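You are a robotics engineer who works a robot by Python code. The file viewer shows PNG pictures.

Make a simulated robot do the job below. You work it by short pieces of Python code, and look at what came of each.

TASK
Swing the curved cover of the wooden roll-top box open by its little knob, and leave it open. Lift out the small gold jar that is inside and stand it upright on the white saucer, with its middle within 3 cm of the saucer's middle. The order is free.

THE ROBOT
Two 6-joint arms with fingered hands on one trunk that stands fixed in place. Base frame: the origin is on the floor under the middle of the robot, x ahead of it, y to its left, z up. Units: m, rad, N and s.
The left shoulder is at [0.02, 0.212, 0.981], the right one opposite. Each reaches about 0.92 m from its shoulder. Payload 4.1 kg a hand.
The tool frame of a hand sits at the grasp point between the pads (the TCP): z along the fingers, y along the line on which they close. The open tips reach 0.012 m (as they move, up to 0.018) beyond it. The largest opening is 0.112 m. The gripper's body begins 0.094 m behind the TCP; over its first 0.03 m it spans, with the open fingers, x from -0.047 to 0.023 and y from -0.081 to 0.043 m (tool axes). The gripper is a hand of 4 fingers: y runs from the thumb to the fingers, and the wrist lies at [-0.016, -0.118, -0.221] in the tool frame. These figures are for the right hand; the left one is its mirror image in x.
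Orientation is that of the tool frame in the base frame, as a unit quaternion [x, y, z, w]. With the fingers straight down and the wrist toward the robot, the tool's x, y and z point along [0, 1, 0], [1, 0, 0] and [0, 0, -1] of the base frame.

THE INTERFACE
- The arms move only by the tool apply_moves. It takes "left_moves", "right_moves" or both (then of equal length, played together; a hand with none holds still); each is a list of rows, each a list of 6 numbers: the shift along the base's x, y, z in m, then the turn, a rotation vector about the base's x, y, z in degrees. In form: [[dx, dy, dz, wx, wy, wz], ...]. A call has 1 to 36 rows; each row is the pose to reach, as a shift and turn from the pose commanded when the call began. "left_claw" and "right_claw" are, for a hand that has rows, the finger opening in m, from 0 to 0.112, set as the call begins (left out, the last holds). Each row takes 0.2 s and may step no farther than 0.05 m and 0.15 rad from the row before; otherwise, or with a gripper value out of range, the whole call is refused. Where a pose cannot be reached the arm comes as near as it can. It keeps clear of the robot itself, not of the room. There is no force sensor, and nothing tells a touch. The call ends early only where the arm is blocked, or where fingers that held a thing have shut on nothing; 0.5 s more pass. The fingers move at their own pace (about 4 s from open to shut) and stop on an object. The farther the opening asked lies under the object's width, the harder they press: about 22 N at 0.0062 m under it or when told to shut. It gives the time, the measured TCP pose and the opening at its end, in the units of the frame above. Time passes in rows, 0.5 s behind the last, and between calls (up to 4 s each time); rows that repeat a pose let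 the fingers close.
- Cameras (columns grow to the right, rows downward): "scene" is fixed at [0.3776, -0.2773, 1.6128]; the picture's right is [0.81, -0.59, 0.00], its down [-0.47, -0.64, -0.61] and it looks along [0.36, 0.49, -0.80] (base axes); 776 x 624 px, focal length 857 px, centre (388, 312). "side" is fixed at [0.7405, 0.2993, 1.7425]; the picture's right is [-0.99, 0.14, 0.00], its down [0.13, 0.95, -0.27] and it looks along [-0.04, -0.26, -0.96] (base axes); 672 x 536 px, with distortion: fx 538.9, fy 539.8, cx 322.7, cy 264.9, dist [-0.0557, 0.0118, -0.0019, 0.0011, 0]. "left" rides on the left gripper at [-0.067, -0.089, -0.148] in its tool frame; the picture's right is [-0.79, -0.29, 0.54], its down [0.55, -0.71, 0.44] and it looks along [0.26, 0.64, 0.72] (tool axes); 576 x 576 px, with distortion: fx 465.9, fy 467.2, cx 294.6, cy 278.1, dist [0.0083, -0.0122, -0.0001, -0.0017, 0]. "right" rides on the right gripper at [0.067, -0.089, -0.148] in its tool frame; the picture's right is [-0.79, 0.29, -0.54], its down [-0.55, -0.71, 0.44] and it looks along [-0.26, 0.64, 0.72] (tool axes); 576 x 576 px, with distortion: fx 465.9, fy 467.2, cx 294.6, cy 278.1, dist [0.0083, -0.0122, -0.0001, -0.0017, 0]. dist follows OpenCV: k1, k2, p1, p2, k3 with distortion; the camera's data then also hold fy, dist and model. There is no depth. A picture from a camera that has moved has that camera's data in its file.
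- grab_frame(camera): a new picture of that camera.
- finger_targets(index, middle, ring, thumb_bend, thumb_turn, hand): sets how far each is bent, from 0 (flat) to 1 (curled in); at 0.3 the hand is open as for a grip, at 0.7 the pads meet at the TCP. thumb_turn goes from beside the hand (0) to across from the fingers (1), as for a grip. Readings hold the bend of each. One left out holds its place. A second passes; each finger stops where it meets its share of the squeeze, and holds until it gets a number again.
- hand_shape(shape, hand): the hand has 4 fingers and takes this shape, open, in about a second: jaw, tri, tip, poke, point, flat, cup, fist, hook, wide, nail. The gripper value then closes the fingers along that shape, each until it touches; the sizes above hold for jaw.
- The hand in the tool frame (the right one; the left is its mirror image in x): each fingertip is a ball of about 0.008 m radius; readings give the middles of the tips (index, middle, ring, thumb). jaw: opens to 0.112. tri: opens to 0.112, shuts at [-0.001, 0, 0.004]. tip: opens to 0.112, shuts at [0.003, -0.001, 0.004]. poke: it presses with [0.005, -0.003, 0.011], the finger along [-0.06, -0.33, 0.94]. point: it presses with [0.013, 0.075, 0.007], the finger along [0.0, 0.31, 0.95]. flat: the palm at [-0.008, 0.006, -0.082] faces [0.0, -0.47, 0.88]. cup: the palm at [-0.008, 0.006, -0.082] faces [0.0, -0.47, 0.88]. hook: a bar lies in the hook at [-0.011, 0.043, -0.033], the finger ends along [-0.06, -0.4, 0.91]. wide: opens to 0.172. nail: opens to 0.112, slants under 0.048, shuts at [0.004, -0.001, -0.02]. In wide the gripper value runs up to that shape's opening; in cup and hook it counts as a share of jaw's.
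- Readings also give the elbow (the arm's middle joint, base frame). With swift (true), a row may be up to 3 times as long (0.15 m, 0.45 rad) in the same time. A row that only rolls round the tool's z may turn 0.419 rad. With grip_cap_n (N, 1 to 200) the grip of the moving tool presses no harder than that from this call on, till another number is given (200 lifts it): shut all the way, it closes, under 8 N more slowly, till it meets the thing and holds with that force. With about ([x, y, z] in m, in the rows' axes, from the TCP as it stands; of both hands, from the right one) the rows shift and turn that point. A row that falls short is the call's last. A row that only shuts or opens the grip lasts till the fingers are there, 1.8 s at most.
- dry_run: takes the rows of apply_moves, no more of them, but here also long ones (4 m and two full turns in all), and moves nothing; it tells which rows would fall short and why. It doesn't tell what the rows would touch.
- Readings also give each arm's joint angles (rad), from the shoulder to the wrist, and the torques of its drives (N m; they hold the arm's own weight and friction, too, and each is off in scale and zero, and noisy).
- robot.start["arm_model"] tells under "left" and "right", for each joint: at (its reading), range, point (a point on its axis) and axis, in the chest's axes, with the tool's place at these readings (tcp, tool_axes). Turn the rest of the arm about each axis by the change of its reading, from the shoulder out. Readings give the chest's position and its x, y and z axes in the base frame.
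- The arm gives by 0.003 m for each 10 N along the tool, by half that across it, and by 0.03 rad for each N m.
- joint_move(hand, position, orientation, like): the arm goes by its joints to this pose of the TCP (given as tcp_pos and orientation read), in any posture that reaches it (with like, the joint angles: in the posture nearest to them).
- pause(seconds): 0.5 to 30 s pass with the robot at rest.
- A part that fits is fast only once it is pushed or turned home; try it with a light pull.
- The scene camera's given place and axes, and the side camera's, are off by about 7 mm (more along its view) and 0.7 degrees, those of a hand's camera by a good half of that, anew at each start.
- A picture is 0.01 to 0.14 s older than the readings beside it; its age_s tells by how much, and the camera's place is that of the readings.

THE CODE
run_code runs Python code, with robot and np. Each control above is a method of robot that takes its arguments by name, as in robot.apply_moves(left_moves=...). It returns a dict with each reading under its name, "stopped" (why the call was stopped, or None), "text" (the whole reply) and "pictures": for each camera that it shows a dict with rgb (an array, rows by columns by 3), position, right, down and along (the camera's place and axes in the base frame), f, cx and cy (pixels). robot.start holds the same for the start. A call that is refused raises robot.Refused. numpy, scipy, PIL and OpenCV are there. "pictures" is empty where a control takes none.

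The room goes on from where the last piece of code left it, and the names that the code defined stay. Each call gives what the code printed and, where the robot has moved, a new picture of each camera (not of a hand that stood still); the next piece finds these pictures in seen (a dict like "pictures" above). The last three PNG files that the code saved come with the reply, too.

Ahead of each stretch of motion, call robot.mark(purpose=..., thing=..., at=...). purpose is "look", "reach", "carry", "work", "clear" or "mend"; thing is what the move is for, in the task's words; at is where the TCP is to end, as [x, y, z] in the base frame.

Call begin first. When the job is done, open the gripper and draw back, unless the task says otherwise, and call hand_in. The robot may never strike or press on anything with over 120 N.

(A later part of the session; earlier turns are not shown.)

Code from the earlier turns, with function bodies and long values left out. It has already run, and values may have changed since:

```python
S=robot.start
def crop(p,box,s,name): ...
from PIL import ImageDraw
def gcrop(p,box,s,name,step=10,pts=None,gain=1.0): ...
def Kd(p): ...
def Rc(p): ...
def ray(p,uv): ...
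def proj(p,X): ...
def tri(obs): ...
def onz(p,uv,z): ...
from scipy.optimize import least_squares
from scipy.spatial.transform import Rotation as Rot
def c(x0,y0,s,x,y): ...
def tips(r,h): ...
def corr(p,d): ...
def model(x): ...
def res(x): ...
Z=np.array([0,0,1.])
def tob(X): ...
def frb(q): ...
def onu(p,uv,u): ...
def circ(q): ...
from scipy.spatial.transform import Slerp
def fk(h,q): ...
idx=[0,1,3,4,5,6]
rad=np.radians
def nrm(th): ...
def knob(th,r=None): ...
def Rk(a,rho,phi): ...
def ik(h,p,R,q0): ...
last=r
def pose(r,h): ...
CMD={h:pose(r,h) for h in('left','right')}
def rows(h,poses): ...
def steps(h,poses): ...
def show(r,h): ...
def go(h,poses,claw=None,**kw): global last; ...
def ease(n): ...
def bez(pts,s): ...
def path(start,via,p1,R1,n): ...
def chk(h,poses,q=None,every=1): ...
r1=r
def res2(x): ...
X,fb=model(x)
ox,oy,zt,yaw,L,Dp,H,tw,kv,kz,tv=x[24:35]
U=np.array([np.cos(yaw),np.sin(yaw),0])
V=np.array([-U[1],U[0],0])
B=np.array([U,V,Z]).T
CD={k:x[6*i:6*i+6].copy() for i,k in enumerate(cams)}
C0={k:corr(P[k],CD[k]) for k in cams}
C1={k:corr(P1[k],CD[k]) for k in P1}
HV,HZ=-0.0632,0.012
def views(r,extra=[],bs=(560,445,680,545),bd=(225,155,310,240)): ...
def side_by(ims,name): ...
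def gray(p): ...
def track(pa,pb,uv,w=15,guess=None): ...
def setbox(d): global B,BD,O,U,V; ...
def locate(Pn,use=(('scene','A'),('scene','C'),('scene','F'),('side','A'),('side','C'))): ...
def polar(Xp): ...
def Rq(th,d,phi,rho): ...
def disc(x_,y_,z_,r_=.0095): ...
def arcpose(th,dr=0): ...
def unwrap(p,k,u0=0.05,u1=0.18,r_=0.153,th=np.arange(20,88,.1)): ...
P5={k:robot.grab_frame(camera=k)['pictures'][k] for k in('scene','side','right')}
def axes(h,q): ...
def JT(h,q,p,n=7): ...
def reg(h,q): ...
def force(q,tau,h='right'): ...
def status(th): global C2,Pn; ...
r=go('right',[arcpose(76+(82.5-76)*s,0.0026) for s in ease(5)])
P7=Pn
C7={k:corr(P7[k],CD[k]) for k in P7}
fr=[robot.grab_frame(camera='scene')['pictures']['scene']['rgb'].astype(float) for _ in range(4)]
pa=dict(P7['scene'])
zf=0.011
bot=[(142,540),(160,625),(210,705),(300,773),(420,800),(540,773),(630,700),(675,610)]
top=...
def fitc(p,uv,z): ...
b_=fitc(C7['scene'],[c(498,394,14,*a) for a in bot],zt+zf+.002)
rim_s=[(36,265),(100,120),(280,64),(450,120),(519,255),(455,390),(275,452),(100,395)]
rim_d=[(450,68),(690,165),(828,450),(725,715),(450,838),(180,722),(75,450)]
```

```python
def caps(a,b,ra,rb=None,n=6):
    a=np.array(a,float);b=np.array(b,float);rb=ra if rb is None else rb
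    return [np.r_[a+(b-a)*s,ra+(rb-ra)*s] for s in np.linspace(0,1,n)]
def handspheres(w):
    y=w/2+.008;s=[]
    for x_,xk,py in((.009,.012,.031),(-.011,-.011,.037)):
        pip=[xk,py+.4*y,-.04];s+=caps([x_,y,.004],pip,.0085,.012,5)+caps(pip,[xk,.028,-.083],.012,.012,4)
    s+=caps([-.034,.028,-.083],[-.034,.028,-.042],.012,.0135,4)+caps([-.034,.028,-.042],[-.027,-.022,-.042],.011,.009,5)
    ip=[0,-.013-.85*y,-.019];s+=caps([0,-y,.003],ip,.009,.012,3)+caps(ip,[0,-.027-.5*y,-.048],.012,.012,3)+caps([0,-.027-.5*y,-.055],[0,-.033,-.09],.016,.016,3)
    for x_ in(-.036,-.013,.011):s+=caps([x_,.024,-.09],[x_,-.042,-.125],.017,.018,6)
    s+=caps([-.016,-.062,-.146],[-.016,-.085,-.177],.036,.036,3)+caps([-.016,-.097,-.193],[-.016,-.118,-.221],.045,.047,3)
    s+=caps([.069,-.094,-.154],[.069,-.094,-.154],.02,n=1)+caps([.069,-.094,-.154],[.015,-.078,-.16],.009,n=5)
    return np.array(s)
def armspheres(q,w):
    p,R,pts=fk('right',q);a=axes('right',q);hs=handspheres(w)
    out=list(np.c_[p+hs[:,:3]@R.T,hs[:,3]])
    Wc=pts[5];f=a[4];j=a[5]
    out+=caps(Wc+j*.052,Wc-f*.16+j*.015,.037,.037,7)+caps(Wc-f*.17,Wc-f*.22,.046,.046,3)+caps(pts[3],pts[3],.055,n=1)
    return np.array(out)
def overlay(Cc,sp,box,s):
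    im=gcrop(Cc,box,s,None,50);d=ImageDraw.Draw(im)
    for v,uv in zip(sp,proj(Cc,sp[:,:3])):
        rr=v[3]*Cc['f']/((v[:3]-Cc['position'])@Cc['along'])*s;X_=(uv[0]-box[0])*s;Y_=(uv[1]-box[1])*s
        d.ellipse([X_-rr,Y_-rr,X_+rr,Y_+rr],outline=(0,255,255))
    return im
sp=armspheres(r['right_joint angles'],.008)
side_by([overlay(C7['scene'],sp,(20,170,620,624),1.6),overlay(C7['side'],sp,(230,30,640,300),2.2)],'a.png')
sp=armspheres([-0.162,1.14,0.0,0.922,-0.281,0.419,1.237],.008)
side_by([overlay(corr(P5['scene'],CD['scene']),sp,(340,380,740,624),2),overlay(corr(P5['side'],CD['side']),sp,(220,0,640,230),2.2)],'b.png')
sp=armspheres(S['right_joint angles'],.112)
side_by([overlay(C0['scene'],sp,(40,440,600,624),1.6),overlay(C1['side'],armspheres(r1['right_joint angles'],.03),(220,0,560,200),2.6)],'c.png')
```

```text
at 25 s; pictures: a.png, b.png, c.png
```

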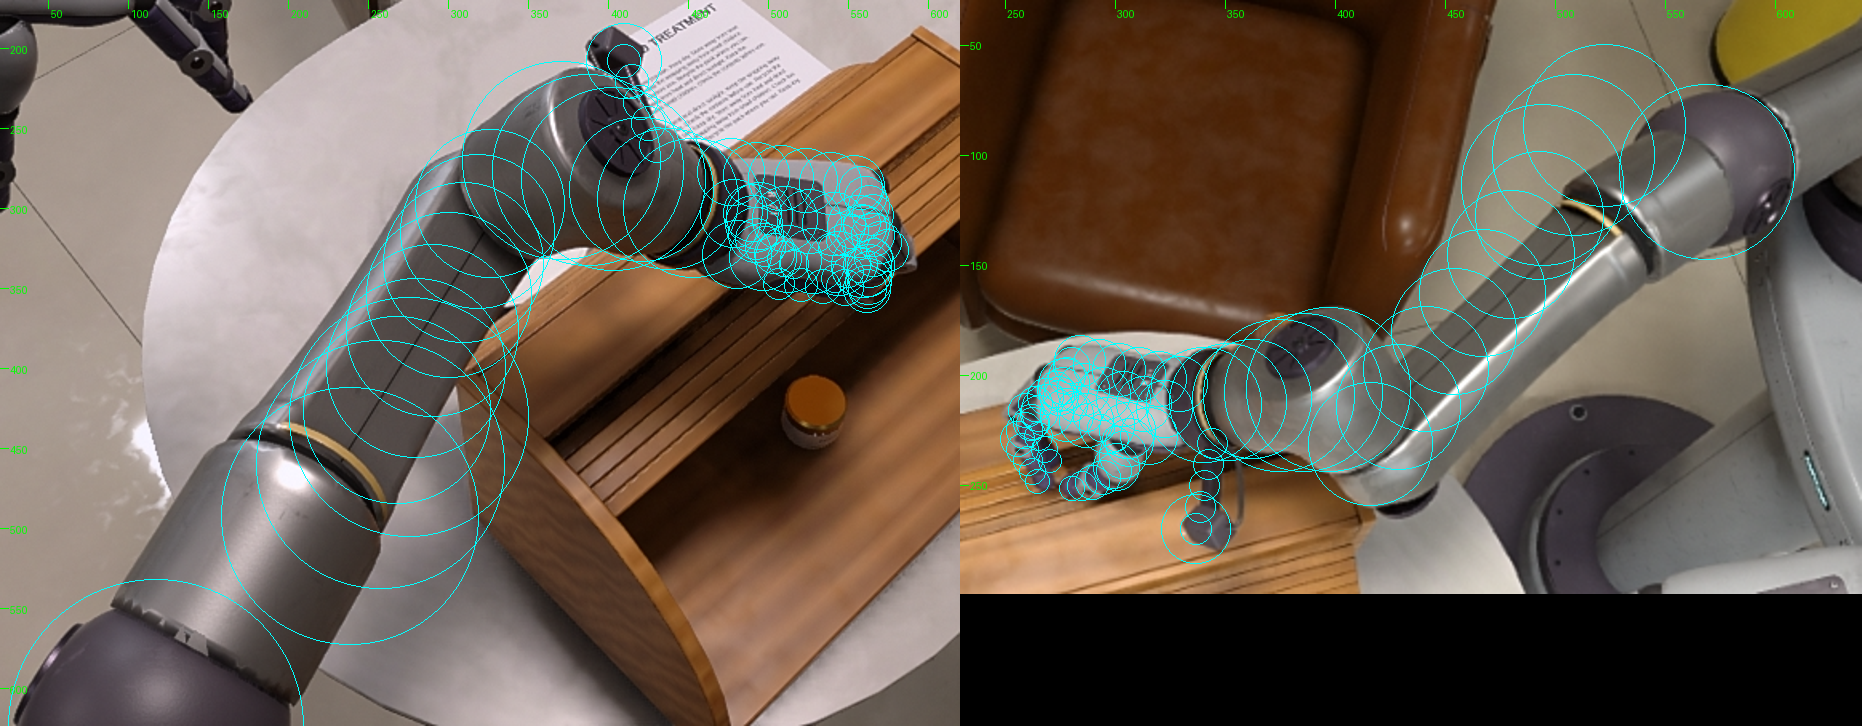

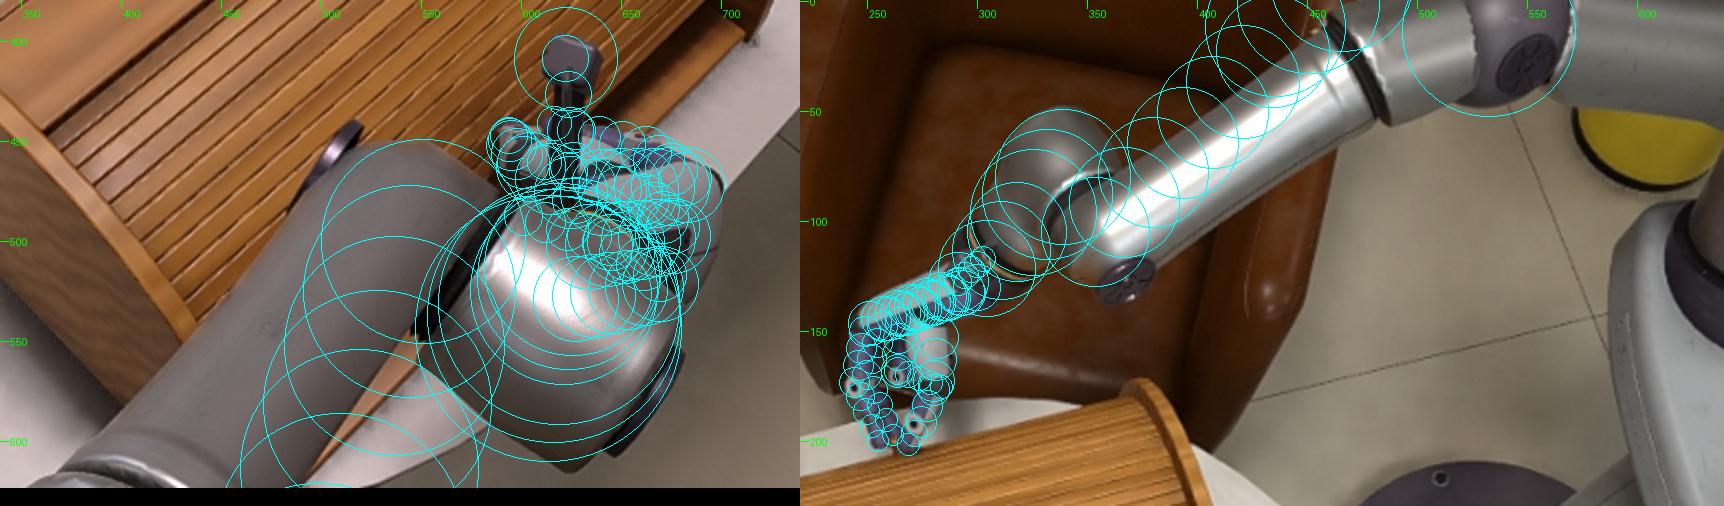

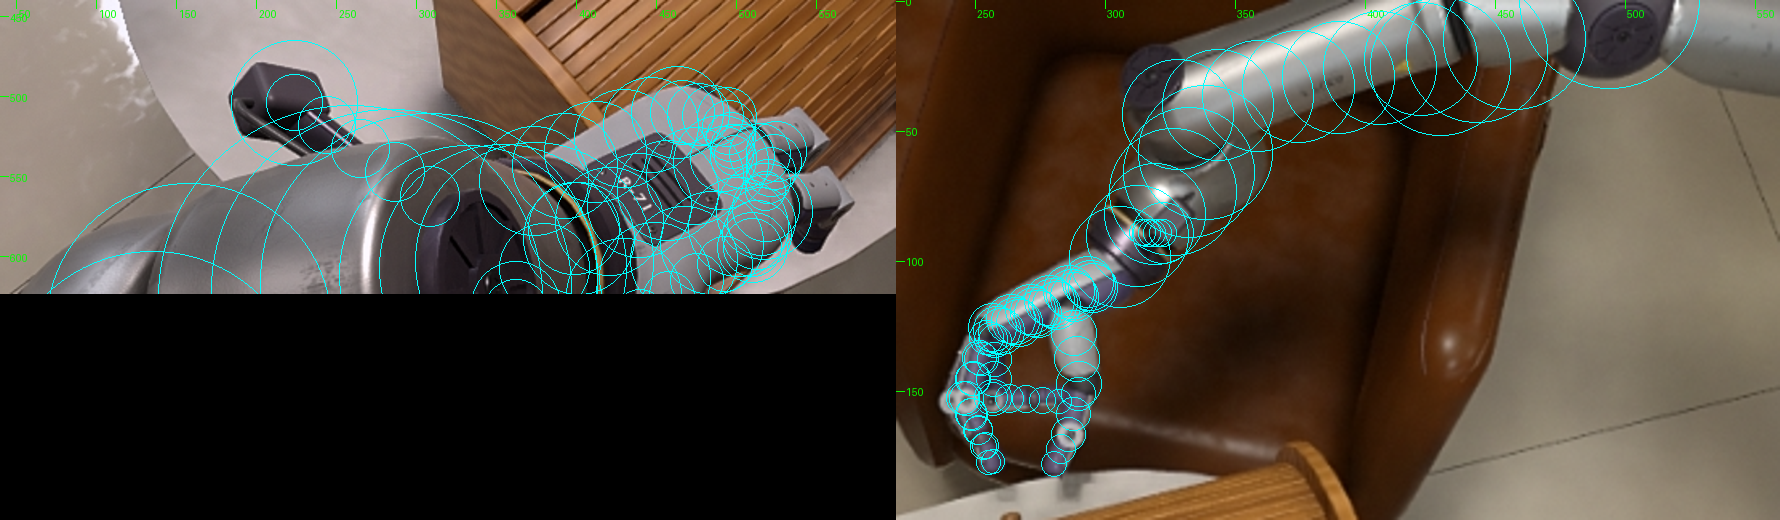

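```python
_hs={}
def armspheres(q,w):
    p,R,pts=fk('right',q);a=axes('right',q)
    if w not in _hs:_hs[w]=handspheres(w)
    hs=_hs[w];out=list(np.c_[p+hs[:,:3]@R.T,hs[:,3]])
    Wc=pts[5];f=a[4];j=a[5];E=Wc+j*.0624
    out+=caps(E,pts[4],.040,.040,9)+caps(E+j*.018,E-j*.02,.026,.042,2)+caps(pts[4],pts[3],.048,.055,4)
    return np.array(out)
def sdbox(Xp):
    q=tob(Xp);u,v,z=q.T;rr=np.hypot(v-HV,z-HZ);th=np.degrees(np.arctan2(z-HZ,HV-v))
    def rect(a,a0,a1):return np.maximum(np.maximum(a0-a,a-a1),0)
    du=rect(u,-L/2,L/2)
    tc=rad(np.clip(np.where(th<-90,180,th),68.3,159));cov=np.hypot(v-(HV-.1495*np.cos(tc)),z-(HZ+.1495*np.sin(tc)))-.0045
    prof=np.where(v<HV,np.maximum(rr-.166,0),np.hypot(np.maximum(v,0),np.maximum(z-H,0)))
    D=dict(cover=np.hypot(du,np.maximum(cov,0)),top=np.sqrt(du**2+rect(v,-tv,0)**2+rect(z,H-.012,H)**2),back=np.sqrt(du**2+rect(v,-.01,0)**2+rect(z,0,H)**2),
      side=np.hypot(rect(np.abs(u),L/2-tw,L/2),prof),floor=np.sqrt(du**2+rect(v,-Dp,0)**2+rect(z,-1,.010)**2),table=z,knob=np.linalg.norm(Xp-knob(79.6),axis=1)-.009)
    rs=np.linalg.norm(Xp[:,:2]-SAU[:2],axis=1);D['saucer']=np.hypot(np.maximum(rs-.075,0),np.maximum(z-np.interp(rs,[0,.033,.075],[.006,.008,.02]),0))
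    return D
SAU=np.array([.699,.280,zt+.006]);JAR=frb([0.0003,-.1125,.010])
def clear(q,w,skip=()):
    sp=armspheres(q,w);D=sdbox(sp[:,:3]);return {k:(round(float((d-sp[:,3]).min()),4),int((d-sp[:,3]).argmin())) for k,d in D.items() if k not in skip}
Rdown=np.array([[0,1,0],[1,0,0],[0,0,-1.]]).T
def Rg(az,be,ga):
    # az: heading of the pinch line, be: pitch forward, ga: lean to the right
    return Rot.from_euler('z',az,degrees=True).as_matrix()@Rot.from_euler('x',ga,degrees=True).as_matrix()@Rot.from_euler('y',-be,degrees=True).as_matrix()@Rdown
def mc(q,w):
    cl=clear(q,w,skip=('floor','table','saucer'));k=min(cl,key=lambda k:cl[k][0]);return cl[k][0],k,cl[k][1]
print(len(handspheres(.05)))
gh=.019
for be in(5,12,19,26):
  for ga in(0,10,20,30):
    out=[]
    for tgt,azs,w in((JAR,range(-20,70,5),.065),(SAU,range(-20,70,5),.055)):
        best=None
        for az in azs:
            q,e=ik('right',tgt+Z*gh,Rg(az,be,ga),[-.4,1.3,0,.8,-.6,.6,.8])
            if e<1e-4 and q[3]>.5:
                m=mc(q,w)
                if best is None or m[0]>best[0][0]:best=(m,az,np.round(q[idx],2).tolist())
        out.append(best)
    print(be,ga,'pick',out[0],'\n      place',out[1])
```

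```text
66
5 0 pick ((-0.02, 'top', 60), 10, [-0.33, 1.43, 0.68, -0.8, 0.51, 0.63]) 
      place None
5 10 pick ((-0.016, 'cover', 53), 10, [-0.3, 1.42, 0.61, -0.46, 0.49, 0.4]) 
      place None
5 20 pick ((0.0006, 'cover', 53), 5, [-0.27, 1.38, 0.7, -0.32, 0.39, 0.44]) 
      place None
5 30 pick ((0.0123, 'cover', 60), 5, [-0.21, 1.4, 0.58, 0.1, 0.44, 0.13]) 
      place ((-0.0002, 'cover', 36), -20, [-0.67, 1.62, 0.71, -1.38, 0.6, 2.19])
12 0 pick ((-0.0192, 'cover', 60), 35, [-0.07, 1.41, 0.62, -2.81, -0.44, 2.23]) 
      place None
12 10 pick ((-0.0067, 'cover', 60), 30, [-0.05, 1.45, 0.55, -2.73, -0.51, 2.32]) 
      place None
12 20 pick ((-0.0008, 'cover', 60), 20, [-0.21, 1.42, 0.52, 0.2, 0.48, -0.25]) 
      place ((0.0155, 'cover', 36), -5, [-0.66, 1.62, 0.71, -1.44, 0.56, 1.95])
12 30 pick ((0.006, 'cover', 60), 15, [-0.17, 1.41, 0.54, 0.39, 0.46, -0.27]) 
      place ((0.0045, 'cover', 36), -20, [-0.68, 1.63, 0.77, -1.62, 0.68, 2.43])
19 0 pick ((0.0002, 'cover', 60), 45, [-0.04, 1.38, 0.82, -2.18, -0.42, 1.48]) 
      place ((0.0404, 'cover', 21), 15, [-0.65, 1.61, 0.75, -1.64, 0.5, 1.64])
19 10 pick ((0.0037, 'cover', 60), 40, [-0.02, 1.43, 0.7, -2.26, -0.5, 1.75]) 
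      place ((0.0294, 'cover', 21), 5, [-0.65, 1.6, 0.8, -1.72, 0.55, 1.97])
19 20 pick ((-0.0096, 'cover', 60), 25, [-0.17, 1.38, 0.6, 0.52, 0.39, -0.63]) 
      place ((0.0194, 'cover', 36), -10, [-0.69, 1.66, 0.73, -1.67, 0.71, 2.23])
19 30 pick ((0.0004, 'cover', 60), 20, [-0.14, 1.38, 0.61, 0.7, 0.4, -0.63]) 
      place ((0.0093, 'cover', 36), -20, [-0.7, 1.68, 0.75, -1.74, 0.8, 2.54])
26 0 pick ((0.0091, 'cover', 48), 50, [-0.03, 1.38, 0.89, -1.84, -0.51, 1.09]) 
      place ((0.039, 'cover', 21), 10, [-0.64, 1.61, 0.85, -1.98, 0.62, 2.02])
26 10 pick ((0.0098, 'cover', 48), 45, [-0.01, 1.41, 0.83, -1.88, -0.53, 1.32]) 
      place ((0.0295, 'cover', 21), 5, [-0.63, 1.58, 0.91, -2.07, 0.63, 2.3])
26 20 pick ((0.004, 'side', 66), 35, [-0.05, 1.35, 1.01, -1.49, -0.44, 1.17]) 
      place ((0.0219, 'cover', 20), -10, [-0.69, 1.68, 0.77, -1.86, 0.8, 2.41])
26 30 pick ((0.0045, 'cover', 60), 25, [-0.09, 1.38, 0.63, 1.04, 0.41, -1.02]) 
      place ((0.0141, 'cover', 36), -20, [-0.72, 1.77, 0.62, -1.78, 0.91, 2.56])
at 25 s; pictures: none, as the robot has not moved
```

```python
import time
t0=time.time();SH=np.array([.02,-.2119,.9805]);WT=np.array([-.016,-.118,-.221])
def best_at(tgt,be,ga,w,seeds,azs):
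    res_=[]
    for sd in seeds:
        best=None
        for az in azs:
            R=Rg(az,be,ga);p=tgt+Z*gh
            if np.linalg.norm(p+R@WT-SH)>.685:continue
            hs=handspheres(w);D=sdbox(p+hs[:,:3]@R.T)
            if min((D[k]-hs[:,3]).min() for k in('cover','top','side','knob'))<.004:continue
            q,e=ik('right',p,R,sd)
            if e<1e-4 and q[3]>.5 and np.sign(q[5])==np.sign(sd[5]):
                m=mc(q,w)
                if best is None or m[0]>best[0][0]:best=(m,az,np.round(q[idx],2).tolist())
        res_.append(best)
    return res_
for be in(10,16,22,28,34):
  for ga in(0,10,20,30,40):
    a=best_at(JAR,be,ga,.065,([-.1,1.4,0,.7,.8,.5,-.7],[0,1.4,0,.8,-1.9,-.5,1.3]),range(-15,75,3))
    b=best_at(SAU,be,ga,.055,([-.65,1.6,0,.8,-1.7,.6,2],),range(-30,40,5))
    print(be,ga,'pick+',a[0],'\n      pick-',a[1],'\n      place',b[0])
print(time.time()-t0)
```

```text
10 0 pick+ None 
      pick- None 
      place None
10 10 pick+ None 
      pick- None 
      place None
10 20 pick+ None 
      pick- None 
      place ((0.0153, 'cover', 37), 10, [-0.61, 1.58, 0.71, -1.16, 0.33, 1.48])
10 30 pick+ ((0.0073, 'cover', 60), 12, [-0.19, 1.4, 0.56, 0.31, 0.44, -0.15]) 
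      pick- ((0.0134, 'cover', 60), 18, [-0.01, 1.43, 0.69, -2.38, -0.47, 2.35]) 
      place ((0.0056, 'cover', 36), -25, [-0.72, 1.73, 0.53, -1.39, 0.77, 2.23])
10 40 pick+ ((0.0161, 'cover', 60), 9, [-0.14, 1.41, 0.54, 0.58, 0.46, -0.28]) 
      pick- ((0.0312, 'cover', 60), 18, [0.04, 1.53, 0.5, -2.29, -0.63, 2.4]) 
      place None
16 0 pick+ None 
      pick- None 
      place ((0.0424, 'cover', 21), 20, [-0.65, 1.63, 0.65, -1.36, 0.44, 1.31])
16 10 pick+ None 
      pick- None 
      place ((0.0307, 'cover', 21), 10, [-0.63, 1.59, 0.77, -1.57, 0.45, 1.77])
16 20 pick+ None 
      pick- ((0.004, 'cover', 60), 30, [-0.01, 1.42, 0.72, -2.28, -0.46, 2.0]) 
      place ((0.0182, 'cover', 36), -10, [-0.69, 1.66, 0.68, -1.55, 0.68, 2.11])
16 30 pick+ None 
      pick- ((0.019, 'cover', 60), 27, [0.01, 1.46, 0.67, -2.18, -0.54, 2.07]) 
      place ((0.0072, 'cover', 36), -20, [-0.69, 1.65, 0.77, -1.7, 0.75, 2.51])
16 40 pick+ ((0.0154, 'cover', 60), 15, [-0.11, 1.41, 0.55, 0.78, 0.46, -0.53]) 
      pick- ((0.0339, 'cover', 60), 24, [0.03, 1.49, 0.67, -2.03, -0.59, 2.08]) 
      place None
22 0 pick+ None 
      pick- ((0.0065, 'cover', 49), 51, [-0.01, 1.45, 0.67, -2.21, -0.58, 1.46]) 
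      place ((0.039, 'cover', 21), 10, [-0.66, 1.63, 0.75, -1.74, 0.59, 1.8])
22 10 pick+ None 
      pick- ((0.0079, 'cover', 48), 42, [-0.02, 1.41, 0.8, -2.05, -0.49, 1.52]) 
      place ((0.0294, 'cover', 21), 5, [-0.64, 1.59, 0.86, -1.89, 0.58, 2.13])
22 20 pick+ None 
      pick- ((0.0147, 'cover', 48), 39, [0.02, 1.49, 0.61, -2.16, -0.61, 1.81]) 
      place ((0.0206, 'cover', 20), -10, [-0.69, 1.66, 0.76, -1.77, 0.74, 2.32])
22 30 pick+ ((0.0053, 'cover', 60), 24, [-0.11, 1.4, 0.57, 0.82, 0.45, -0.77]) 
      pick- ((0.0266, 'cover', 60), 33, [0.02, 1.45, 0.74, -1.94, -0.56, 1.78]) 
      place ((0.0113, 'cover', 36), -20, [-0.71, 1.71, 0.71, -1.77, 0.84, 2.56])
22 40 pick+ ((0.0192, 'cover', 60), 21, [-0.07, 1.42, 0.54, 0.97, 0.5, -0.76]) 
      pick- ((0.0396, 'side', 67), 30, [0.04, 1.5, 0.7, -1.88, -0.63, 1.89]) 
      place None
28 0 pick+ ((0.0098, 'cover', 48), 42, [-0.13, 1.36, 0.62, 0.9, 0.44, -1.45]) 
      pick- ((0.0097, 'cover', 48), 51, [-0.02, 1.39, 0.89, -1.78, -0.54, 1.02]) 
      place ((0.0389, 'cover', 21), 10, [-0.64, 1.6, 0.88, -2.08, 0.65, 2.11])
28 10 pick+ ((0.0105, 'cover', 48), 39, [-0.12, 1.4, 0.55, 0.88, 0.5, -1.24]) 
      pick- ((0.0112, 'cover', 48), 48, [0.01, 1.45, 0.74, -1.93, -0.62, 1.35]) 
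      place ((0.0297, 'cover', 21), -5, [-0.7, 1.72, 0.66, -1.8, 0.81, 2.14])
28 20 pick+ ((0.0082, 'cover', 60), 33, [-0.1, 1.39, 0.57, 0.96, 0.47, -1.13]) 
      pick- ((0.0186, 'cover', 48), 42, [0.01, 1.44, 0.8, -1.81, -0.59, 1.43]) 
      place ((0.0225, 'cover', 20), -10, [-0.69, 1.69, 0.76, -1.9, 0.83, 2.44])
28 30 pick+ ((0.0167, 'cover', 60), 30, [-0.07, 1.42, 0.53, 1.02, 0.52, -1.02]) 
      pick- ((0.0304, 'cover', 48), 39, [0.04, 1.49, 0.71, -1.83, -0.65, 1.64]) 
      place ((0.0155, 'cover', 36), -20, [-0.73, 1.82, 0.53, -1.77, 0.93, 2.52])
28 40 pick+ ((0.0275, 'cover', 60), 27, [-0.04, 1.45, 0.5, 1.12, 0.56, -0.95]) 
      pick- ((0.0373, 'side', 67), 36, [0.05, 1.54, 0.64, -1.81, -0.7, 1.79]) 
      place ((0.0079, 'cover', 36), -25, [-0.73, 1.84, 0.54, -1.83, 0.98, 2.77])
34 0 pick+ ((0.0128, 'cover', 48), 48, [-0.07, 1.42, 0.5, 1.07, 0.61, -1.64]) 
      pick- ((0.0138, 'cover', 48), 57, [0.03, 1.5, 0.67, -1.86, -0.75, 1.08]) 
      place ((0.0391, 'cover', 21), 0, [-0.7, 1.75, 0.67, -1.96, 0.85, 2.07])
34 10 pick+ ((0.015, 'cover', 48), 42, [-0.06, 1.41, 0.54, 1.12, 0.56, -1.51]) 
      pick- ((0.0164, 'cover', 48), 51, [0.03, 1.47, 0.76, -1.76, -0.69, 1.17]) 
      place ((0.0308, 'cover', 21), -5, [-0.7, 1.74, 0.7, -1.97, 0.88, 2.29])
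34 20 pick+ ((0.0195, 'side', 60), 36, [-0.05, 1.4, 0.59, 1.23, 0.52, -1.42]) 
      pick- ((0.0242, 'cover', 48), 48, [0.05, 1.53, 0.64, -1.82, -0.73, 1.42]) 
      place ((0.0246, 'cover', 20), -10, [-0.7, 1.75, 0.71, -1.98, 0.92, 2.5])
34 30 pick+ ((0.0247, 'side', 60), 33, [-0.03, 1.42, 0.57, 1.27, 0.54, -1.29]) 
      pick- ((0.0222, 'side', 66), 42, [0.03, 1.48, 0.8, -1.61, -0.68, 1.39]) 
      place ((0.0149, 'cover', 36), -15, [-0.7, 1.77, 0.7, -1.99, 0.97, 2.7])
34 40 pick+ ((0.028, 'side', 58), 30, [-0.01, 1.45, 0.56, 1.35, 0.57, -1.2]) 
      pick- ((0.0207, 'side', 66), 39, [0.04, 1.51, 0.78, -1.56, -0.71, 1.53]) 
      place ((0.0081, 'cover', 36), -20, [-0.71, 1.83, 0.61, -1.97, 1.01, 2.87])
7.175853729248047
at 25 s; pictures: none, as the robot has not moved
```

```python
for be in(8,13,17):
  for ga in(-45,-35,-25,-15,20,25,30):
    a=best_at(JAR,be,ga,.06,([-.1,1.4,0,.7,.8,.5,-.7],[0,1.4,0,.8,-1.9,-.5,1.3]),range(-15,100,2))
    b=best_at(SAU,be,ga,.055,([-.65,1.6,0,.8,-1.7,.6,2],),range(-30,80,3))
    print(be,ga,'pick+',a[0],'\n      pick-',a[1],'\n      place',b[0])
```

```text
8 -45 pick+ None 
      pick- ((0.0048, 'cover', 38), 99, [0.0, 1.47, 0.63, -2.24, -0.8, 0.42]) 
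      place ((0.056, 'cover', 29), 51, [-0.7, 1.72, 0.6, -1.67, 0.52, 0.71])
8 -35 pick+ None 
      pick- None 
      place ((0.0508, 'cover', 33), 54, [-0.68, 1.67, 0.61, -1.36, 0.4, 0.5])
8 -25 pick+ None 
      pick- None 
      place None
8 -15 pick+ None 
      pick- None 
      place None
8 20 pick+ None 
      pick- ((0.0051, 'cover', 60), 17, [-0.04, 1.44, 0.55, -2.81, -0.5, 2.67]) 
      place None
8 25 pick+ ((0.0063, 'cover', 60), 11, [-0.22, 1.4, 0.58, 0.09, 0.44, 0.01]) 
      pick- ((0.0102, 'cover', 60), 17, [-0.02, 1.46, 0.54, -2.67, -0.53, 2.59]) 
      place ((0.0076, 'cover', 36), -15, [-0.69, 1.69, 0.55, -1.26, 0.65, 1.93])
8 30 pick+ ((0.0091, 'cover', 60), 9, [-0.2, 1.4, 0.58, 0.22, 0.43, -0.03]) 
      pick- ((0.0137, 'cover', 60), 15, [-0.01, 1.43, 0.66, -2.49, -0.47, 2.49]) 
      place None
13 -45 pick+ ((0.0049, 'cover', 38), 85, [-0.14, 1.39, 0.55, 0.82, 0.66, -2.37]) 
      pick- ((0.0064, 'cover', 37), 95, [0.01, 1.47, 0.66, -2.15, -0.81, 0.36]) 
      place ((0.0585, 'cover', 29), 45, [-0.68, 1.69, 0.68, -1.86, 0.56, 0.95])
13 -35 pick+ None 
      pick- None 
      place ((0.0578, 'cover', 26), 42, [-0.7, 1.71, 0.57, -1.55, 0.51, 0.8])
13 -25 pick+ None 
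      pick- None 
      place ((0.0514, 'cover', 26), 42, [-0.68, 1.68, 0.55, -1.28, 0.43, 0.66])
13 -15 pick+ None 
      pick- None 
      place None
13 20 pick+ None 
      pick- None 
      place ((0.0166, 'cover', 36), -9, [-0.69, 1.67, 0.62, -1.41, 0.64, 1.95])
13 25 pick+ None 
      pick- ((0.0096, 'cover', 60), 25, [-0.0, 1.45, 0.62, -2.41, -0.52, 2.25]) 
      place ((0.0117, 'cover', 36), -18, [-0.71, 1.72, 0.55, -1.41, 0.74, 2.12])
13 30 pick+ ((0.0065, 'cover', 60), 17, [-0.17, 1.42, 0.5, 0.44, 0.49, -0.33]) 
      pick- ((0.0157, 'cover', 60), 23, [0.0, 1.45, 0.67, -2.29, -0.51, 2.21]) 
      place ((0.0074, 'cover', 36), -24, [-0.71, 1.71, 0.6, -1.5, 0.78, 2.34])
17 -45 pick+ ((0.0069, 'cover', 38), 79, [-0.13, 1.36, 0.63, 0.95, 0.59, -2.46]) 
      pick- ((0.0082, 'cover', 37), 93, [0.03, 1.52, 0.56, -2.14, -0.88, 0.39]) 
      place ((0.0615, 'cover', 29), 39, [-0.69, 1.72, 0.65, -1.91, 0.61, 1.03])
17 -35 pick+ None 
      pick- None 
      place ((0.0581, 'cover', 26), 36, [-0.69, 1.7, 0.63, -1.73, 0.56, 1.03])
17 -25 pick+ None 
      pick- None 
      place ((0.0529, 'cover', 26), 33, [-0.68, 1.68, 0.63, -1.58, 0.51, 1.05])
17 -15 pick+ None 
      pick- None 
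      place ((0.0489, 'cover', 26), 27, [-0.69, 1.7, 0.52, -1.36, 0.52, 1.03])
17 20 pick+ None 
      pick- ((0.009, 'cover', 60), 33, [-0.0, 1.47, 0.61, -2.33, -0.55, 2.03]) 
      place ((0.0193, 'cover', 36), -12, [-0.7, 1.7, 0.6, -1.51, 0.73, 2.09])
17 25 pick+ None 
      pick- ((0.0155, 'cover', 60), 31, [0.01, 1.48, 0.59, -2.28, -0.58, 2.07]) 
      place ((0.0142, 'cover', 36), -18, [-0.71, 1.72, 0.6, -1.55, 0.78, 2.25])
17 30 pick+ ((0.0057, 'cover', 60), 21, [-0.14, 1.42, 0.51, 0.59, 0.48, -0.52]) 
      pick- ((0.0219, 'cover', 60), 29, [0.02, 1.49, 0.6, -2.21, -0.59, 2.09]) 
      place ((0.0105, 'cover', 36), -24, [-0.73, 1.77, 0.52, -1.54, 0.84, 2.36])
at 25 s; pictures: none, as the robot has not moved
```

```python
p7,R7=pose(r,'right');r7=r
Y,e=tri([(C7['scene'],(404.5,203.5)),(C7['side'],(343,269))]);print((Y-p7)@R7,e)
side_by([gcrop(P7['scene'],(370,170,450,250),8,None,10,gain=1.5),gcrop(P7['side'],(315,225,375,285),10,None,10,gain=1.5)],'a.png')
print([onu(C7['side'],a,u) for a,u in(((191,382.5),.2),((412.5,322.5),-.2))])
_old=handspheres
def handspheres(w):
    s=_old(w);s[60]=[*((Y-p7)@R7),.017];s[61:66,3]=.007;return s
_hs.clear()
gh=.021
for be in(4,6,8,10,12):
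  for ga in(24,27,30,33):
    a=best_at(JAR,be,ga,.06,([-.2,1.4,0,.6,.2,.45,0],),np.arange(-5,25,1))
    b=best_at(SAU+V*.003-U*.004,be,ga,.055,([-.65,1.6,0,.7,-1.4,.6,2],),np.arange(-30,10,2))
    print(be,ga,'pick+',a[0],'\n      place',b[0])
```

```text
[ 0.0686 -0.0986 -0.1624] [array([-0.8,  0. ]), array([-0.5, -0.2])]
[array([0.2   , 0.0699, 0.0512]), array([-0.2   ,  0.0731,  0.0641])]
4 24 pick+ ((0.0092, 'cover', 52), np.int64(6), [-0.24, 1.42, 0.54, -0.08, 0.5, 0.23]) 
      place None
4 27 pick+ ((0.0153, 'cover', 52), np.int64(6), [-0.23, 1.43, 0.5, 0.02, 0.52, 0.16]) 
      place ((0.0061, 'cover', 36), np.int64(-16), [-0.69, 1.65, 0.59, -1.18, 0.61, 1.91])
4 30 pick+ ((0.0207, 'cover', 52), np.int64(5), [-0.21, 1.42, 0.52, 0.1, 0.5, 0.13]) 
      place ((0.0041, 'cover', 36), np.int64(-24), [-0.7, 1.66, 0.61, -1.28, 0.68, 2.14])
4 33 pick+ ((0.0261, 'cover', 52), np.int64(4), [-0.2, 1.42, 0.54, 0.18, 0.48, 0.09]) 
      place None
6 24 pick+ ((0.0113, 'cover', 51), np.int64(10), [-0.23, 1.43, 0.5, 0.02, 0.51, 0.08]) 
      place ((0.0115, 'cover', 36), np.int64(6), [-0.64, 1.62, 0.56, -0.82, 0.41, 1.24])
6 27 pick+ ((0.0166, 'cover', 51), np.int64(9), [-0.22, 1.43, 0.51, 0.1, 0.5, 0.06]) 
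      place ((0.0078, 'cover', 36), np.int64(-18), [-0.69, 1.65, 0.62, -1.28, 0.65, 2.03])
6 30 pick+ ((0.0219, 'cover', 51), np.int64(8), [-0.2, 1.42, 0.51, 0.17, 0.49, 0.02]) 
      place ((0.0056, 'cover', 36), np.int64(-24), [-0.7, 1.66, 0.64, -1.36, 0.69, 2.22])
6 33 pick+ ((0.0261, 'cover', 60), np.int64(7), [-0.19, 1.42, 0.52, 0.25, 0.49, -0.01]) 
      place ((0.0047, 'cover', 36), np.int64(-30), [-0.72, 1.69, 0.6, -1.38, 0.76, 2.34])
8 24 pick+ ((0.0128, 'cover', 50), np.int64(13), [-0.22, 1.43, 0.51, 0.1, 0.5, -0.03]) 
      place ((0.0125, 'cover', 36), np.int64(-14), [-0.7, 1.67, 0.57, -1.25, 0.65, 1.92])
8 27 pick+ ((0.0178, 'cover', 50), np.int64(12), [-0.21, 1.43, 0.5, 0.18, 0.5, -0.06]) 
      place ((0.0098, 'cover', 36), np.int64(-20), [-0.71, 1.68, 0.59, -1.32, 0.7, 2.1])
8 30 pick+ ((0.0228, 'cover', 50), np.int64(11), [-0.19, 1.43, 0.5, 0.25, 0.5, -0.08]) 
      place ((0.0082, 'cover', 36), np.int64(-26), [-0.72, 1.72, 0.52, -1.33, 0.77, 2.2])
8 33 pick+ ((0.0247, 'cover', 60), np.int64(10), [-0.18, 1.42, 0.5, 0.32, 0.5, -0.11]) 
      place ((0.0064, 'cover', 36), np.int64(-30), [-0.73, 1.72, 0.57, -1.4, 0.79, 2.36])
10 24 pick+ ((0.0137, 'cover', 50), np.int64(15), [-0.21, 1.41, 0.54, 0.17, 0.46, -0.12]) 
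      place ((0.0142, 'cover', 36), np.int64(-16), [-0.71, 1.69, 0.56, -1.31, 0.7, 2.0])
10 27 pick+ ((0.0186, 'cover', 60), np.int64(14), [-0.2, 1.41, 0.53, 0.25, 0.47, -0.15]) 
      place ((0.0111, 'cover', 36), np.int64(-20), [-0.71, 1.67, 0.63, -1.41, 0.71, 2.18])
10 30 pick+ ((0.0205, 'cover', 60), np.int64(13), [-0.18, 1.41, 0.52, 0.32, 0.48, -0.17]) 
      place ((0.0098, 'cover', 36), np.int64(-26), [-0.73, 1.74, 0.51, -1.37, 0.79, 2.24])
10 33 pick+ ((0.0227, 'cover', 60), np.int64(12), [-0.17, 1.42, 0.52, 0.39, 0.48, -0.2]) 
      place ((0.0082, 'cover', 36), np.int64(-30), [-0.74, 1.75, 0.51, -1.41, 0.83, 2.35])
12 24 pick+ ((0.0146, 'cover', 60), np.int64(18), [-0.2, 1.41, 0.52, 0.27, 0.48, -0.25]) 
      place ((0.0154, 'cover', 36), np.int64(-16), [-0.71, 1.67, 0.63, -1.42, 0.7, 2.11])
12 27 pick+ ((0.0169, 'cover', 60), np.int64(17), [-0.18, 1.42, 0.51, 0.33, 0.49, -0.26]) 
      place ((0.0125, 'cover', 36), np.int64(-20), [-0.71, 1.67, 0.65, -1.48, 0.73, 2.25])
12 30 pick+ ((0.0183, 'cover', 60), np.int64(15), [-0.18, 1.41, 0.54, 0.39, 0.46, -0.27]) 
      place ((0.0102, 'cover', 36), np.int64(-24), [-0.72, 1.68, 0.66, -1.51, 0.77, 2.37])
12 33 pick+ ((0.021, 'cover', 60), np.int64(14), [-0.16, 1.41, 0.53, 0.46, 0.47, -0.29]) 
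      place ((0.0086, 'cover', 36), np.int64(-28), [-0.73, 1.7, 0.64, -1.53, 0.81, 2.47])
at 25 s; pictures: a.png
```

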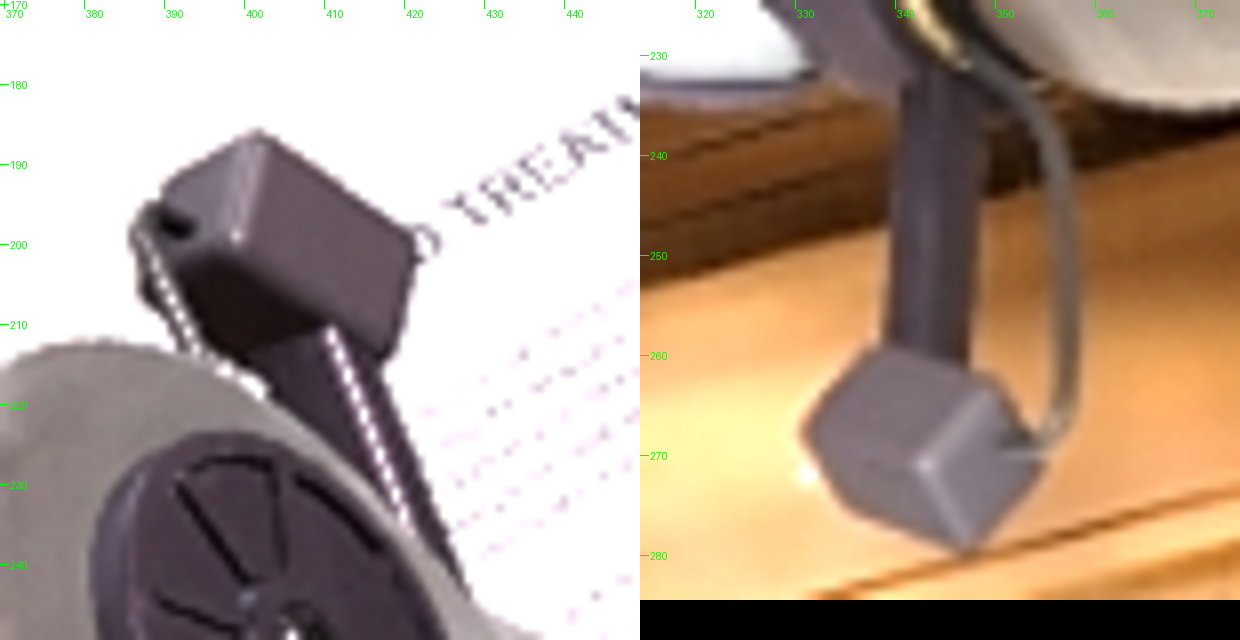

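```python
from scipy.interpolate import CubicSpline,PchipInterpolator
def spline(wps,n,wrot=.15):
    Rr=wps[0][1];Yv=np.array([np.r_[p,Rot.from_matrix(R@Rr.T).as_rotvec()] for p,R in wps])
    d=np.diff(Yv,axis=0);t=np.r_[0,np.cumsum(np.hypot(np.linalg.norm(d[:,:3],axis=1),wrot*np.linalg.norm(d[:,3:],axis=1))**.75)];t/=t[-1]
    cs=CubicSpline(t,Yv,bc_type='natural');s=np.arange(1,n+1)/n;s=.45*s+.55*(3*s**2-2*s**3)
    return [(y[:3],Rot.from_rotvec(y[3:]).as_matrix()@Rr) for y in cs(s)]
def audit(ps,w,q=None,jar=None):
    q=last['right_joint angles'] if q is None else q
    for i,(p,R) in enumerate(ps):
        q,e=ik('right',p,R,q);w_=w(i) if callable(w) else w;cl=clear(q,w_);k=sorted(cl,key=lambda k:cl[k][0])[:2];js=''
        if jar is not None:
            D=sdbox(np.atleast_2d(p+R@jar));js='jar %.3f'%(min(D[a][0] for a in('cover','top','side','knob','back'))-.027)
        print(i,np.round(tob(p),3),np.round(q[idx],2),round(e,4),[(a,cl[a]) for a in k],js)
    return q
be,ga,gh=9,26,.022
Rp=Rg(12,be,ga);o_=Rp@[-.0005,0,.0035];pj=JAR+Z*gh-np.r_[o_[:2],0]
back=Rp@np.array([-.45,0,-.89]);print(back@B)
prej=pj+back*.045
pc,Rc_=CMD['right']
Rm=Slerp([0,1],Rot.from_matrix([Rc_,Rp]))
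wps=[(pc,Rc_),(pc-Rc_[:,2]*.022,Rc_),(frb([-.012,-.15,.19]),Rm(.4).as_matrix()),(frb([-.012,-.178,.125]),Rm(.82).as_matrix()),(prej,Rp)]
ps=spline(wps,16);print(steps('right',ps))
qj=audit(ps+[(pj+back*.02,Rp),(pj,Rp)],lambda i:round(min(.064,.012+.005*i),3))
print(robot.dry_run(right_moves=rows('right',ps+[(pj,Rp)]))['text'])
Rs=Rg(-12,be,ga);jt=(JAR+Z*.0165-pj)@Rp
TG=SAU+V*.003-U*.003;pl=TG+Z*.0165-Rs@jt
wp2=[(pj,Rp),(pj+Z*.018-V*.012-U*.002,Rp),(frb([-.015,-.175,.12]),Rg(4,be,ga)),(frb([-.03,-.16,.215]),Rg(-4,be,ga)),(frb([-.05,-.03,.245]),Rg(-4,be,ga)),(frb([-.08,.10,.205]),Rg(-2,be,ga)),(frb([-.068,.166,.10]),Rg(-6,be,ga)),(pl+Z*.025-U*.002,Rg(-10,be,ga))]
ps2=spline(wp2,28);audit(ps2+[(pl,Rs)],.043,qj,jt)
```

```text
[-0.0781 -0.7982  0.5928]
(np.float64(0.0213267508796699), 0.11015179617262817)
0 [-0.004 -0.084  0.188] [-0.52  1.32  0.64 -1.15  0.97  1.69] 0.0 [('knob', (-0.0055, 9)), ('top', (0.0035, 27))] 
1 [-0.007 -0.085  0.197] [-0.53  1.3   0.66 -1.15  0.98  1.69] 0.0 [('knob', (0.0032, 9)), ('top', (0.0081, 27))] 
2 [-0.01  -0.089  0.204] [-0.52  1.25  0.75 -1.17  0.95  1.71] 0.0 [('knob', (0.0131, 9)), ('top', (0.0155, 27))] 
3 [-0.012 -0.1    0.208] [-0.49  1.17  0.88 -1.2   0.86  1.74] 0.0 [('knob', (0.0202, 27)), ('top', (0.0238, 27))] 
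4 [-0.012 -0.116  0.206] [-0.45  1.1   1.02 -1.24  0.74  1.74] 0.0 [('knob', (0.0217, 27)), ('cover', (0.0281, 27))] 
5 [-0.012 -0.135  0.199] [-0.38  1.04  1.13 -1.27  0.58  1.71] 0.0 [('cover', (0.0261, 27)), ('knob', (0.0289, 27))] 
6 [-0.012 -0.153  0.188] [-0.32  1.01  1.19 -1.26  0.43  1.62] 0.0 [('cover', (0.0233, 27)), ('knob', (0.0421, 27))] 
7 [-0.012 -0.167  0.173] [-0.27  1.    1.2  -1.16  0.31  1.45] 0.0 [('cover', (0.0263, 27)), ('knob', (0.0569, 27))] 
8 [-0.013 -0.175  0.157] [-0.24  1.02  1.16 -0.86  0.25  1.09] 0.0 [('cover', (0.0336, 27)), ('knob', (0.0677, 0))] 
9 [-0.013 -0.179  0.139] [-0.23  1.07  1.03 -0.41  0.28  0.6 ] 0.0 [('cover', (0.0417, 28)), ('knob', (0.0736, 1))] 
10 [-0.012 -0.178  0.122] [-0.21  1.12  0.92 -0.14  0.33  0.29] 0.0 [('cover', (0.0456, 1)), ('knob', (0.0761, 2))] 
11 [-0.01  -0.173  0.106] [-0.19  1.16  0.84  0.01  0.38  0.11] 0.0 [('cover', (0.0443, 2)), ('knob', (0.0758, 4))] 
12 [-0.009 -0.167  0.091] [-0.18  1.21  0.77  0.09  0.41  0.01] 0.0 [('cover', (0.0417, 4)), ('floor', (0.0635, 27))] 
13 [-0.007 -0.16   0.078] [-0.18  1.25  0.71  0.15  0.44 -0.05] 0.0 [('cover', (0.0392, 4)), ('floor', (0.0504, 27))] 
14 [-0.005 -0.154  0.067] [-0.17  1.29  0.66  0.18  0.46 -0.09] 0.0 [('cover', (0.0385, 6)), ('floor', (0.0395, 27))] 
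15 [-0.004 -0.15   0.059] [-0.17  1.32  0.62  0.2   0.48 -0.12] 0.0 [('floor', (0.0314, 27)), ('cover', (0.0383, 7))] 
16 [-0.002 -0.13   0.044] [-0.19  1.36  0.61  0.18  0.45 -0.09] 0.0 [('floor', (0.0166, 27)), ('cover', (0.0237, 48))] 
17 [-0.    -0.114  0.032] [-0.21  1.39  0.58  0.16  0.43 -0.05] 0.0 [('floor', (0.0047, 27)), ('table', (0.0147, 27))] 
every row is in reach
right fingertips at the last pose, as now bent (base frame): [[0.794, 0.018, 0.782], [0.802, 0.003, 0.774], [0.765, -0.045, 0.819], [0.776, 0.009, 0.778]]
0 [-0.001 -0.118  0.039] [-0.21  1.38  0.59  0.17  0.44 -0.06] 0.0 [('floor', (0.0127, 27)), ('cover', (0.0162, 49))] jar 0.080
1 [-0.002 -0.123  0.047] [-0.21  1.36  0.61  0.17  0.45 -0.07] 0.0 [('cover', (0.0166, 48)), ('floor', (0.0209, 27))] jar 0.078
2 [-0.003 -0.131  0.057] [-0.2   1.32  0.65  0.16  0.44 -0.06] 0.0 [('cover', (0.0216, 48)), ('floor', (0.0311, 27))] jar 0.069
3 [-0.005 -0.142  0.069] [-0.2   1.27  0.71  0.14  0.42 -0.03] 0.0 [('cover', (0.0272, 6)), ('floor', (0.0436, 27))] jar 0.058
4 [-0.008 -0.155  0.085] [-0.2   1.22  0.79  0.1   0.38  0.03] 0.0 [('cover', (0.0325, 4)), ('floor', (0.059, 27))] jar 0.048
5 [-0.012 -0.167  0.104] [-0.2   1.15  0.88  0.01  0.33  0.13] 0.0 [('cover', (0.0402, 2)), ('knob', (0.0703, 4))] jar 0.040
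6 [-0.016 -0.177  0.126] [-0.21  1.09  0.98 -0.12  0.29  0.3 ] 0.0 [('cover', (0.0437, 0)), ('knob', (0.0723, 1))] jar 0.034
7 [-0.02  -0.181  0.152] [-0.22  1.02  1.07 -0.32  0.26  0.53] 0.0 [('cover', (0.0427, 27)), ('knob', (0.0689, 0))] jar 0.030
8 [-0.024 -0.178  0.179] [-0.24  0.97  1.15 -0.54  0.24  0.78] 0.0 [('cover', (0.0429, 27)), ('knob', (0.0655, 0))] jar 0.032
9 [-0.028 -0.168  0.205] [-0.27  0.92  1.2  -0.71  0.26  1.  ] 0.0 [('cover', (0.0487, 27)), ('knob', (0.063, 0))] jar 0.037
10 [-0.032 -0.149  0.225] [-0.31  0.9   1.23 -0.83  0.29  1.15] 0.0 [('cover', (0.0565, 27)), ('knob', (0.0593, 0))] jar 0.041
11 [-0.036 -0.122  0.237] [-0.36  0.9   1.24 -0.92  0.32  1.27] 0.0 [('knob', (0.0552, 0)), ('cover', (0.061, 27))] jar 0.036
12 [-0.04  -0.09   0.244] [-0.4   0.91  1.24 -0.99  0.34  1.37] 0.0 [('knob', (0.0499, 9)), ('top', (0.0533, 27))] jar 0.039
13 [-0.045 -0.055  0.246] [-0.45  0.92  1.24 -1.05  0.36  1.46] 0.0 [('top', (0.0527, 27)), ('knob', (0.0548, 9))] jar 0.036
14 [-0.052 -0.02   0.244] [-0.5   0.95  1.25 -1.11  0.38  1.55] 0.0 [('top', (0.0514, 27)), ('back', (0.0514, 27))] jar 0.035
15 [-0.06   0.013  0.241] [-0.54  0.97  1.25 -1.17  0.39  1.63] 0.0 [('top', (0.0509, 9)), ('back', (0.0509, 9))] jar 0.033
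16 [-0.068  0.043  0.234] [-0.58  0.99  1.26 -1.23  0.4   1.72] 0.0 [('top', (0.0511, 9)), ('back', (0.0511, 9))] jar 0.041
17 [-0.075  0.071  0.223] [-0.61  1.02  1.26 -1.3   0.4   1.81] 0.0 [('top', (0.0611, 21)), ('back', (0.0611, 21))] jar 0.056
18 [-0.08   0.096  0.208] [-0.63  1.07  1.25 -1.36  0.41  1.89] 0.0 [('top', (0.0578, 21)), ('back', (0.0578, 21))] jar 0.068
19 [-0.081  0.117  0.189] [-0.65  1.12  1.22 -1.42  0.42  1.97] 0.0 [('top', (0.0607, 21)), ('back', (0.0607, 21))] jar 0.069
20 [-0.079  0.135  0.166] [-0.66  1.18  1.18 -1.47  0.43  2.04] 0.0 [('cover', (0.0641, 21)), ('top', (0.0669, 36))] jar 0.068
21 [-0.076  0.149  0.144] [-0.66  1.25  1.13 -1.49  0.45  2.08] 0.0 [('cover', (0.0563, 21)), ('top', (0.0661, 36))] jar 0.067
22 [-0.072  0.159  0.122] [-0.67  1.31  1.07 -1.51  0.47  2.11] 0.0 [('cover', (0.0491, 21)), ('top', (0.0698, 36))] jar 0.066
23 [-0.069  0.165  0.103] [-0.67  1.37  1.02 -1.51  0.48  2.13] 0.0 [('cover', (0.0425, 21)), ('top', (0.0752, 36))] jar 0.064
24 [-0.065  0.168  0.087] [-0.67  1.42  0.97 -1.51  0.5   2.14] 0.0 [('cover', (0.0362, 21)), ('saucer', (0.06, 27))] jar 0.062
25 [-0.062  0.169  0.073] [-0.67  1.45  0.93 -1.51  0.51  2.15] 0.0 [('cover', (0.0305, 21)), ('saucer', (0.0473, 27))] jar 0.062
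26 [-0.059  0.169  0.062] [-0.67  1.49  0.89 -1.51  0.52  2.15] 0.0 [('cover', (0.0256, 21)), ('saucer', (0.037, 27))] jar 0.062
27 [-0.057  0.168  0.053] [-0.66  1.52  0.86 -1.5   0.54  2.15] 0.0 [('cover', (0.0216, 36)), ('saucer', (0.0286, 27))] jar 0.063
28 [-0.055  0.168  0.028] [-0.66  1.58  0.8  -1.5   0.56  2.18] 0.0 [('saucer', (0.0041, 27)), ('cover', (0.0092, 36))] jar 0.071
at 25 s; pictures: scene, side
```

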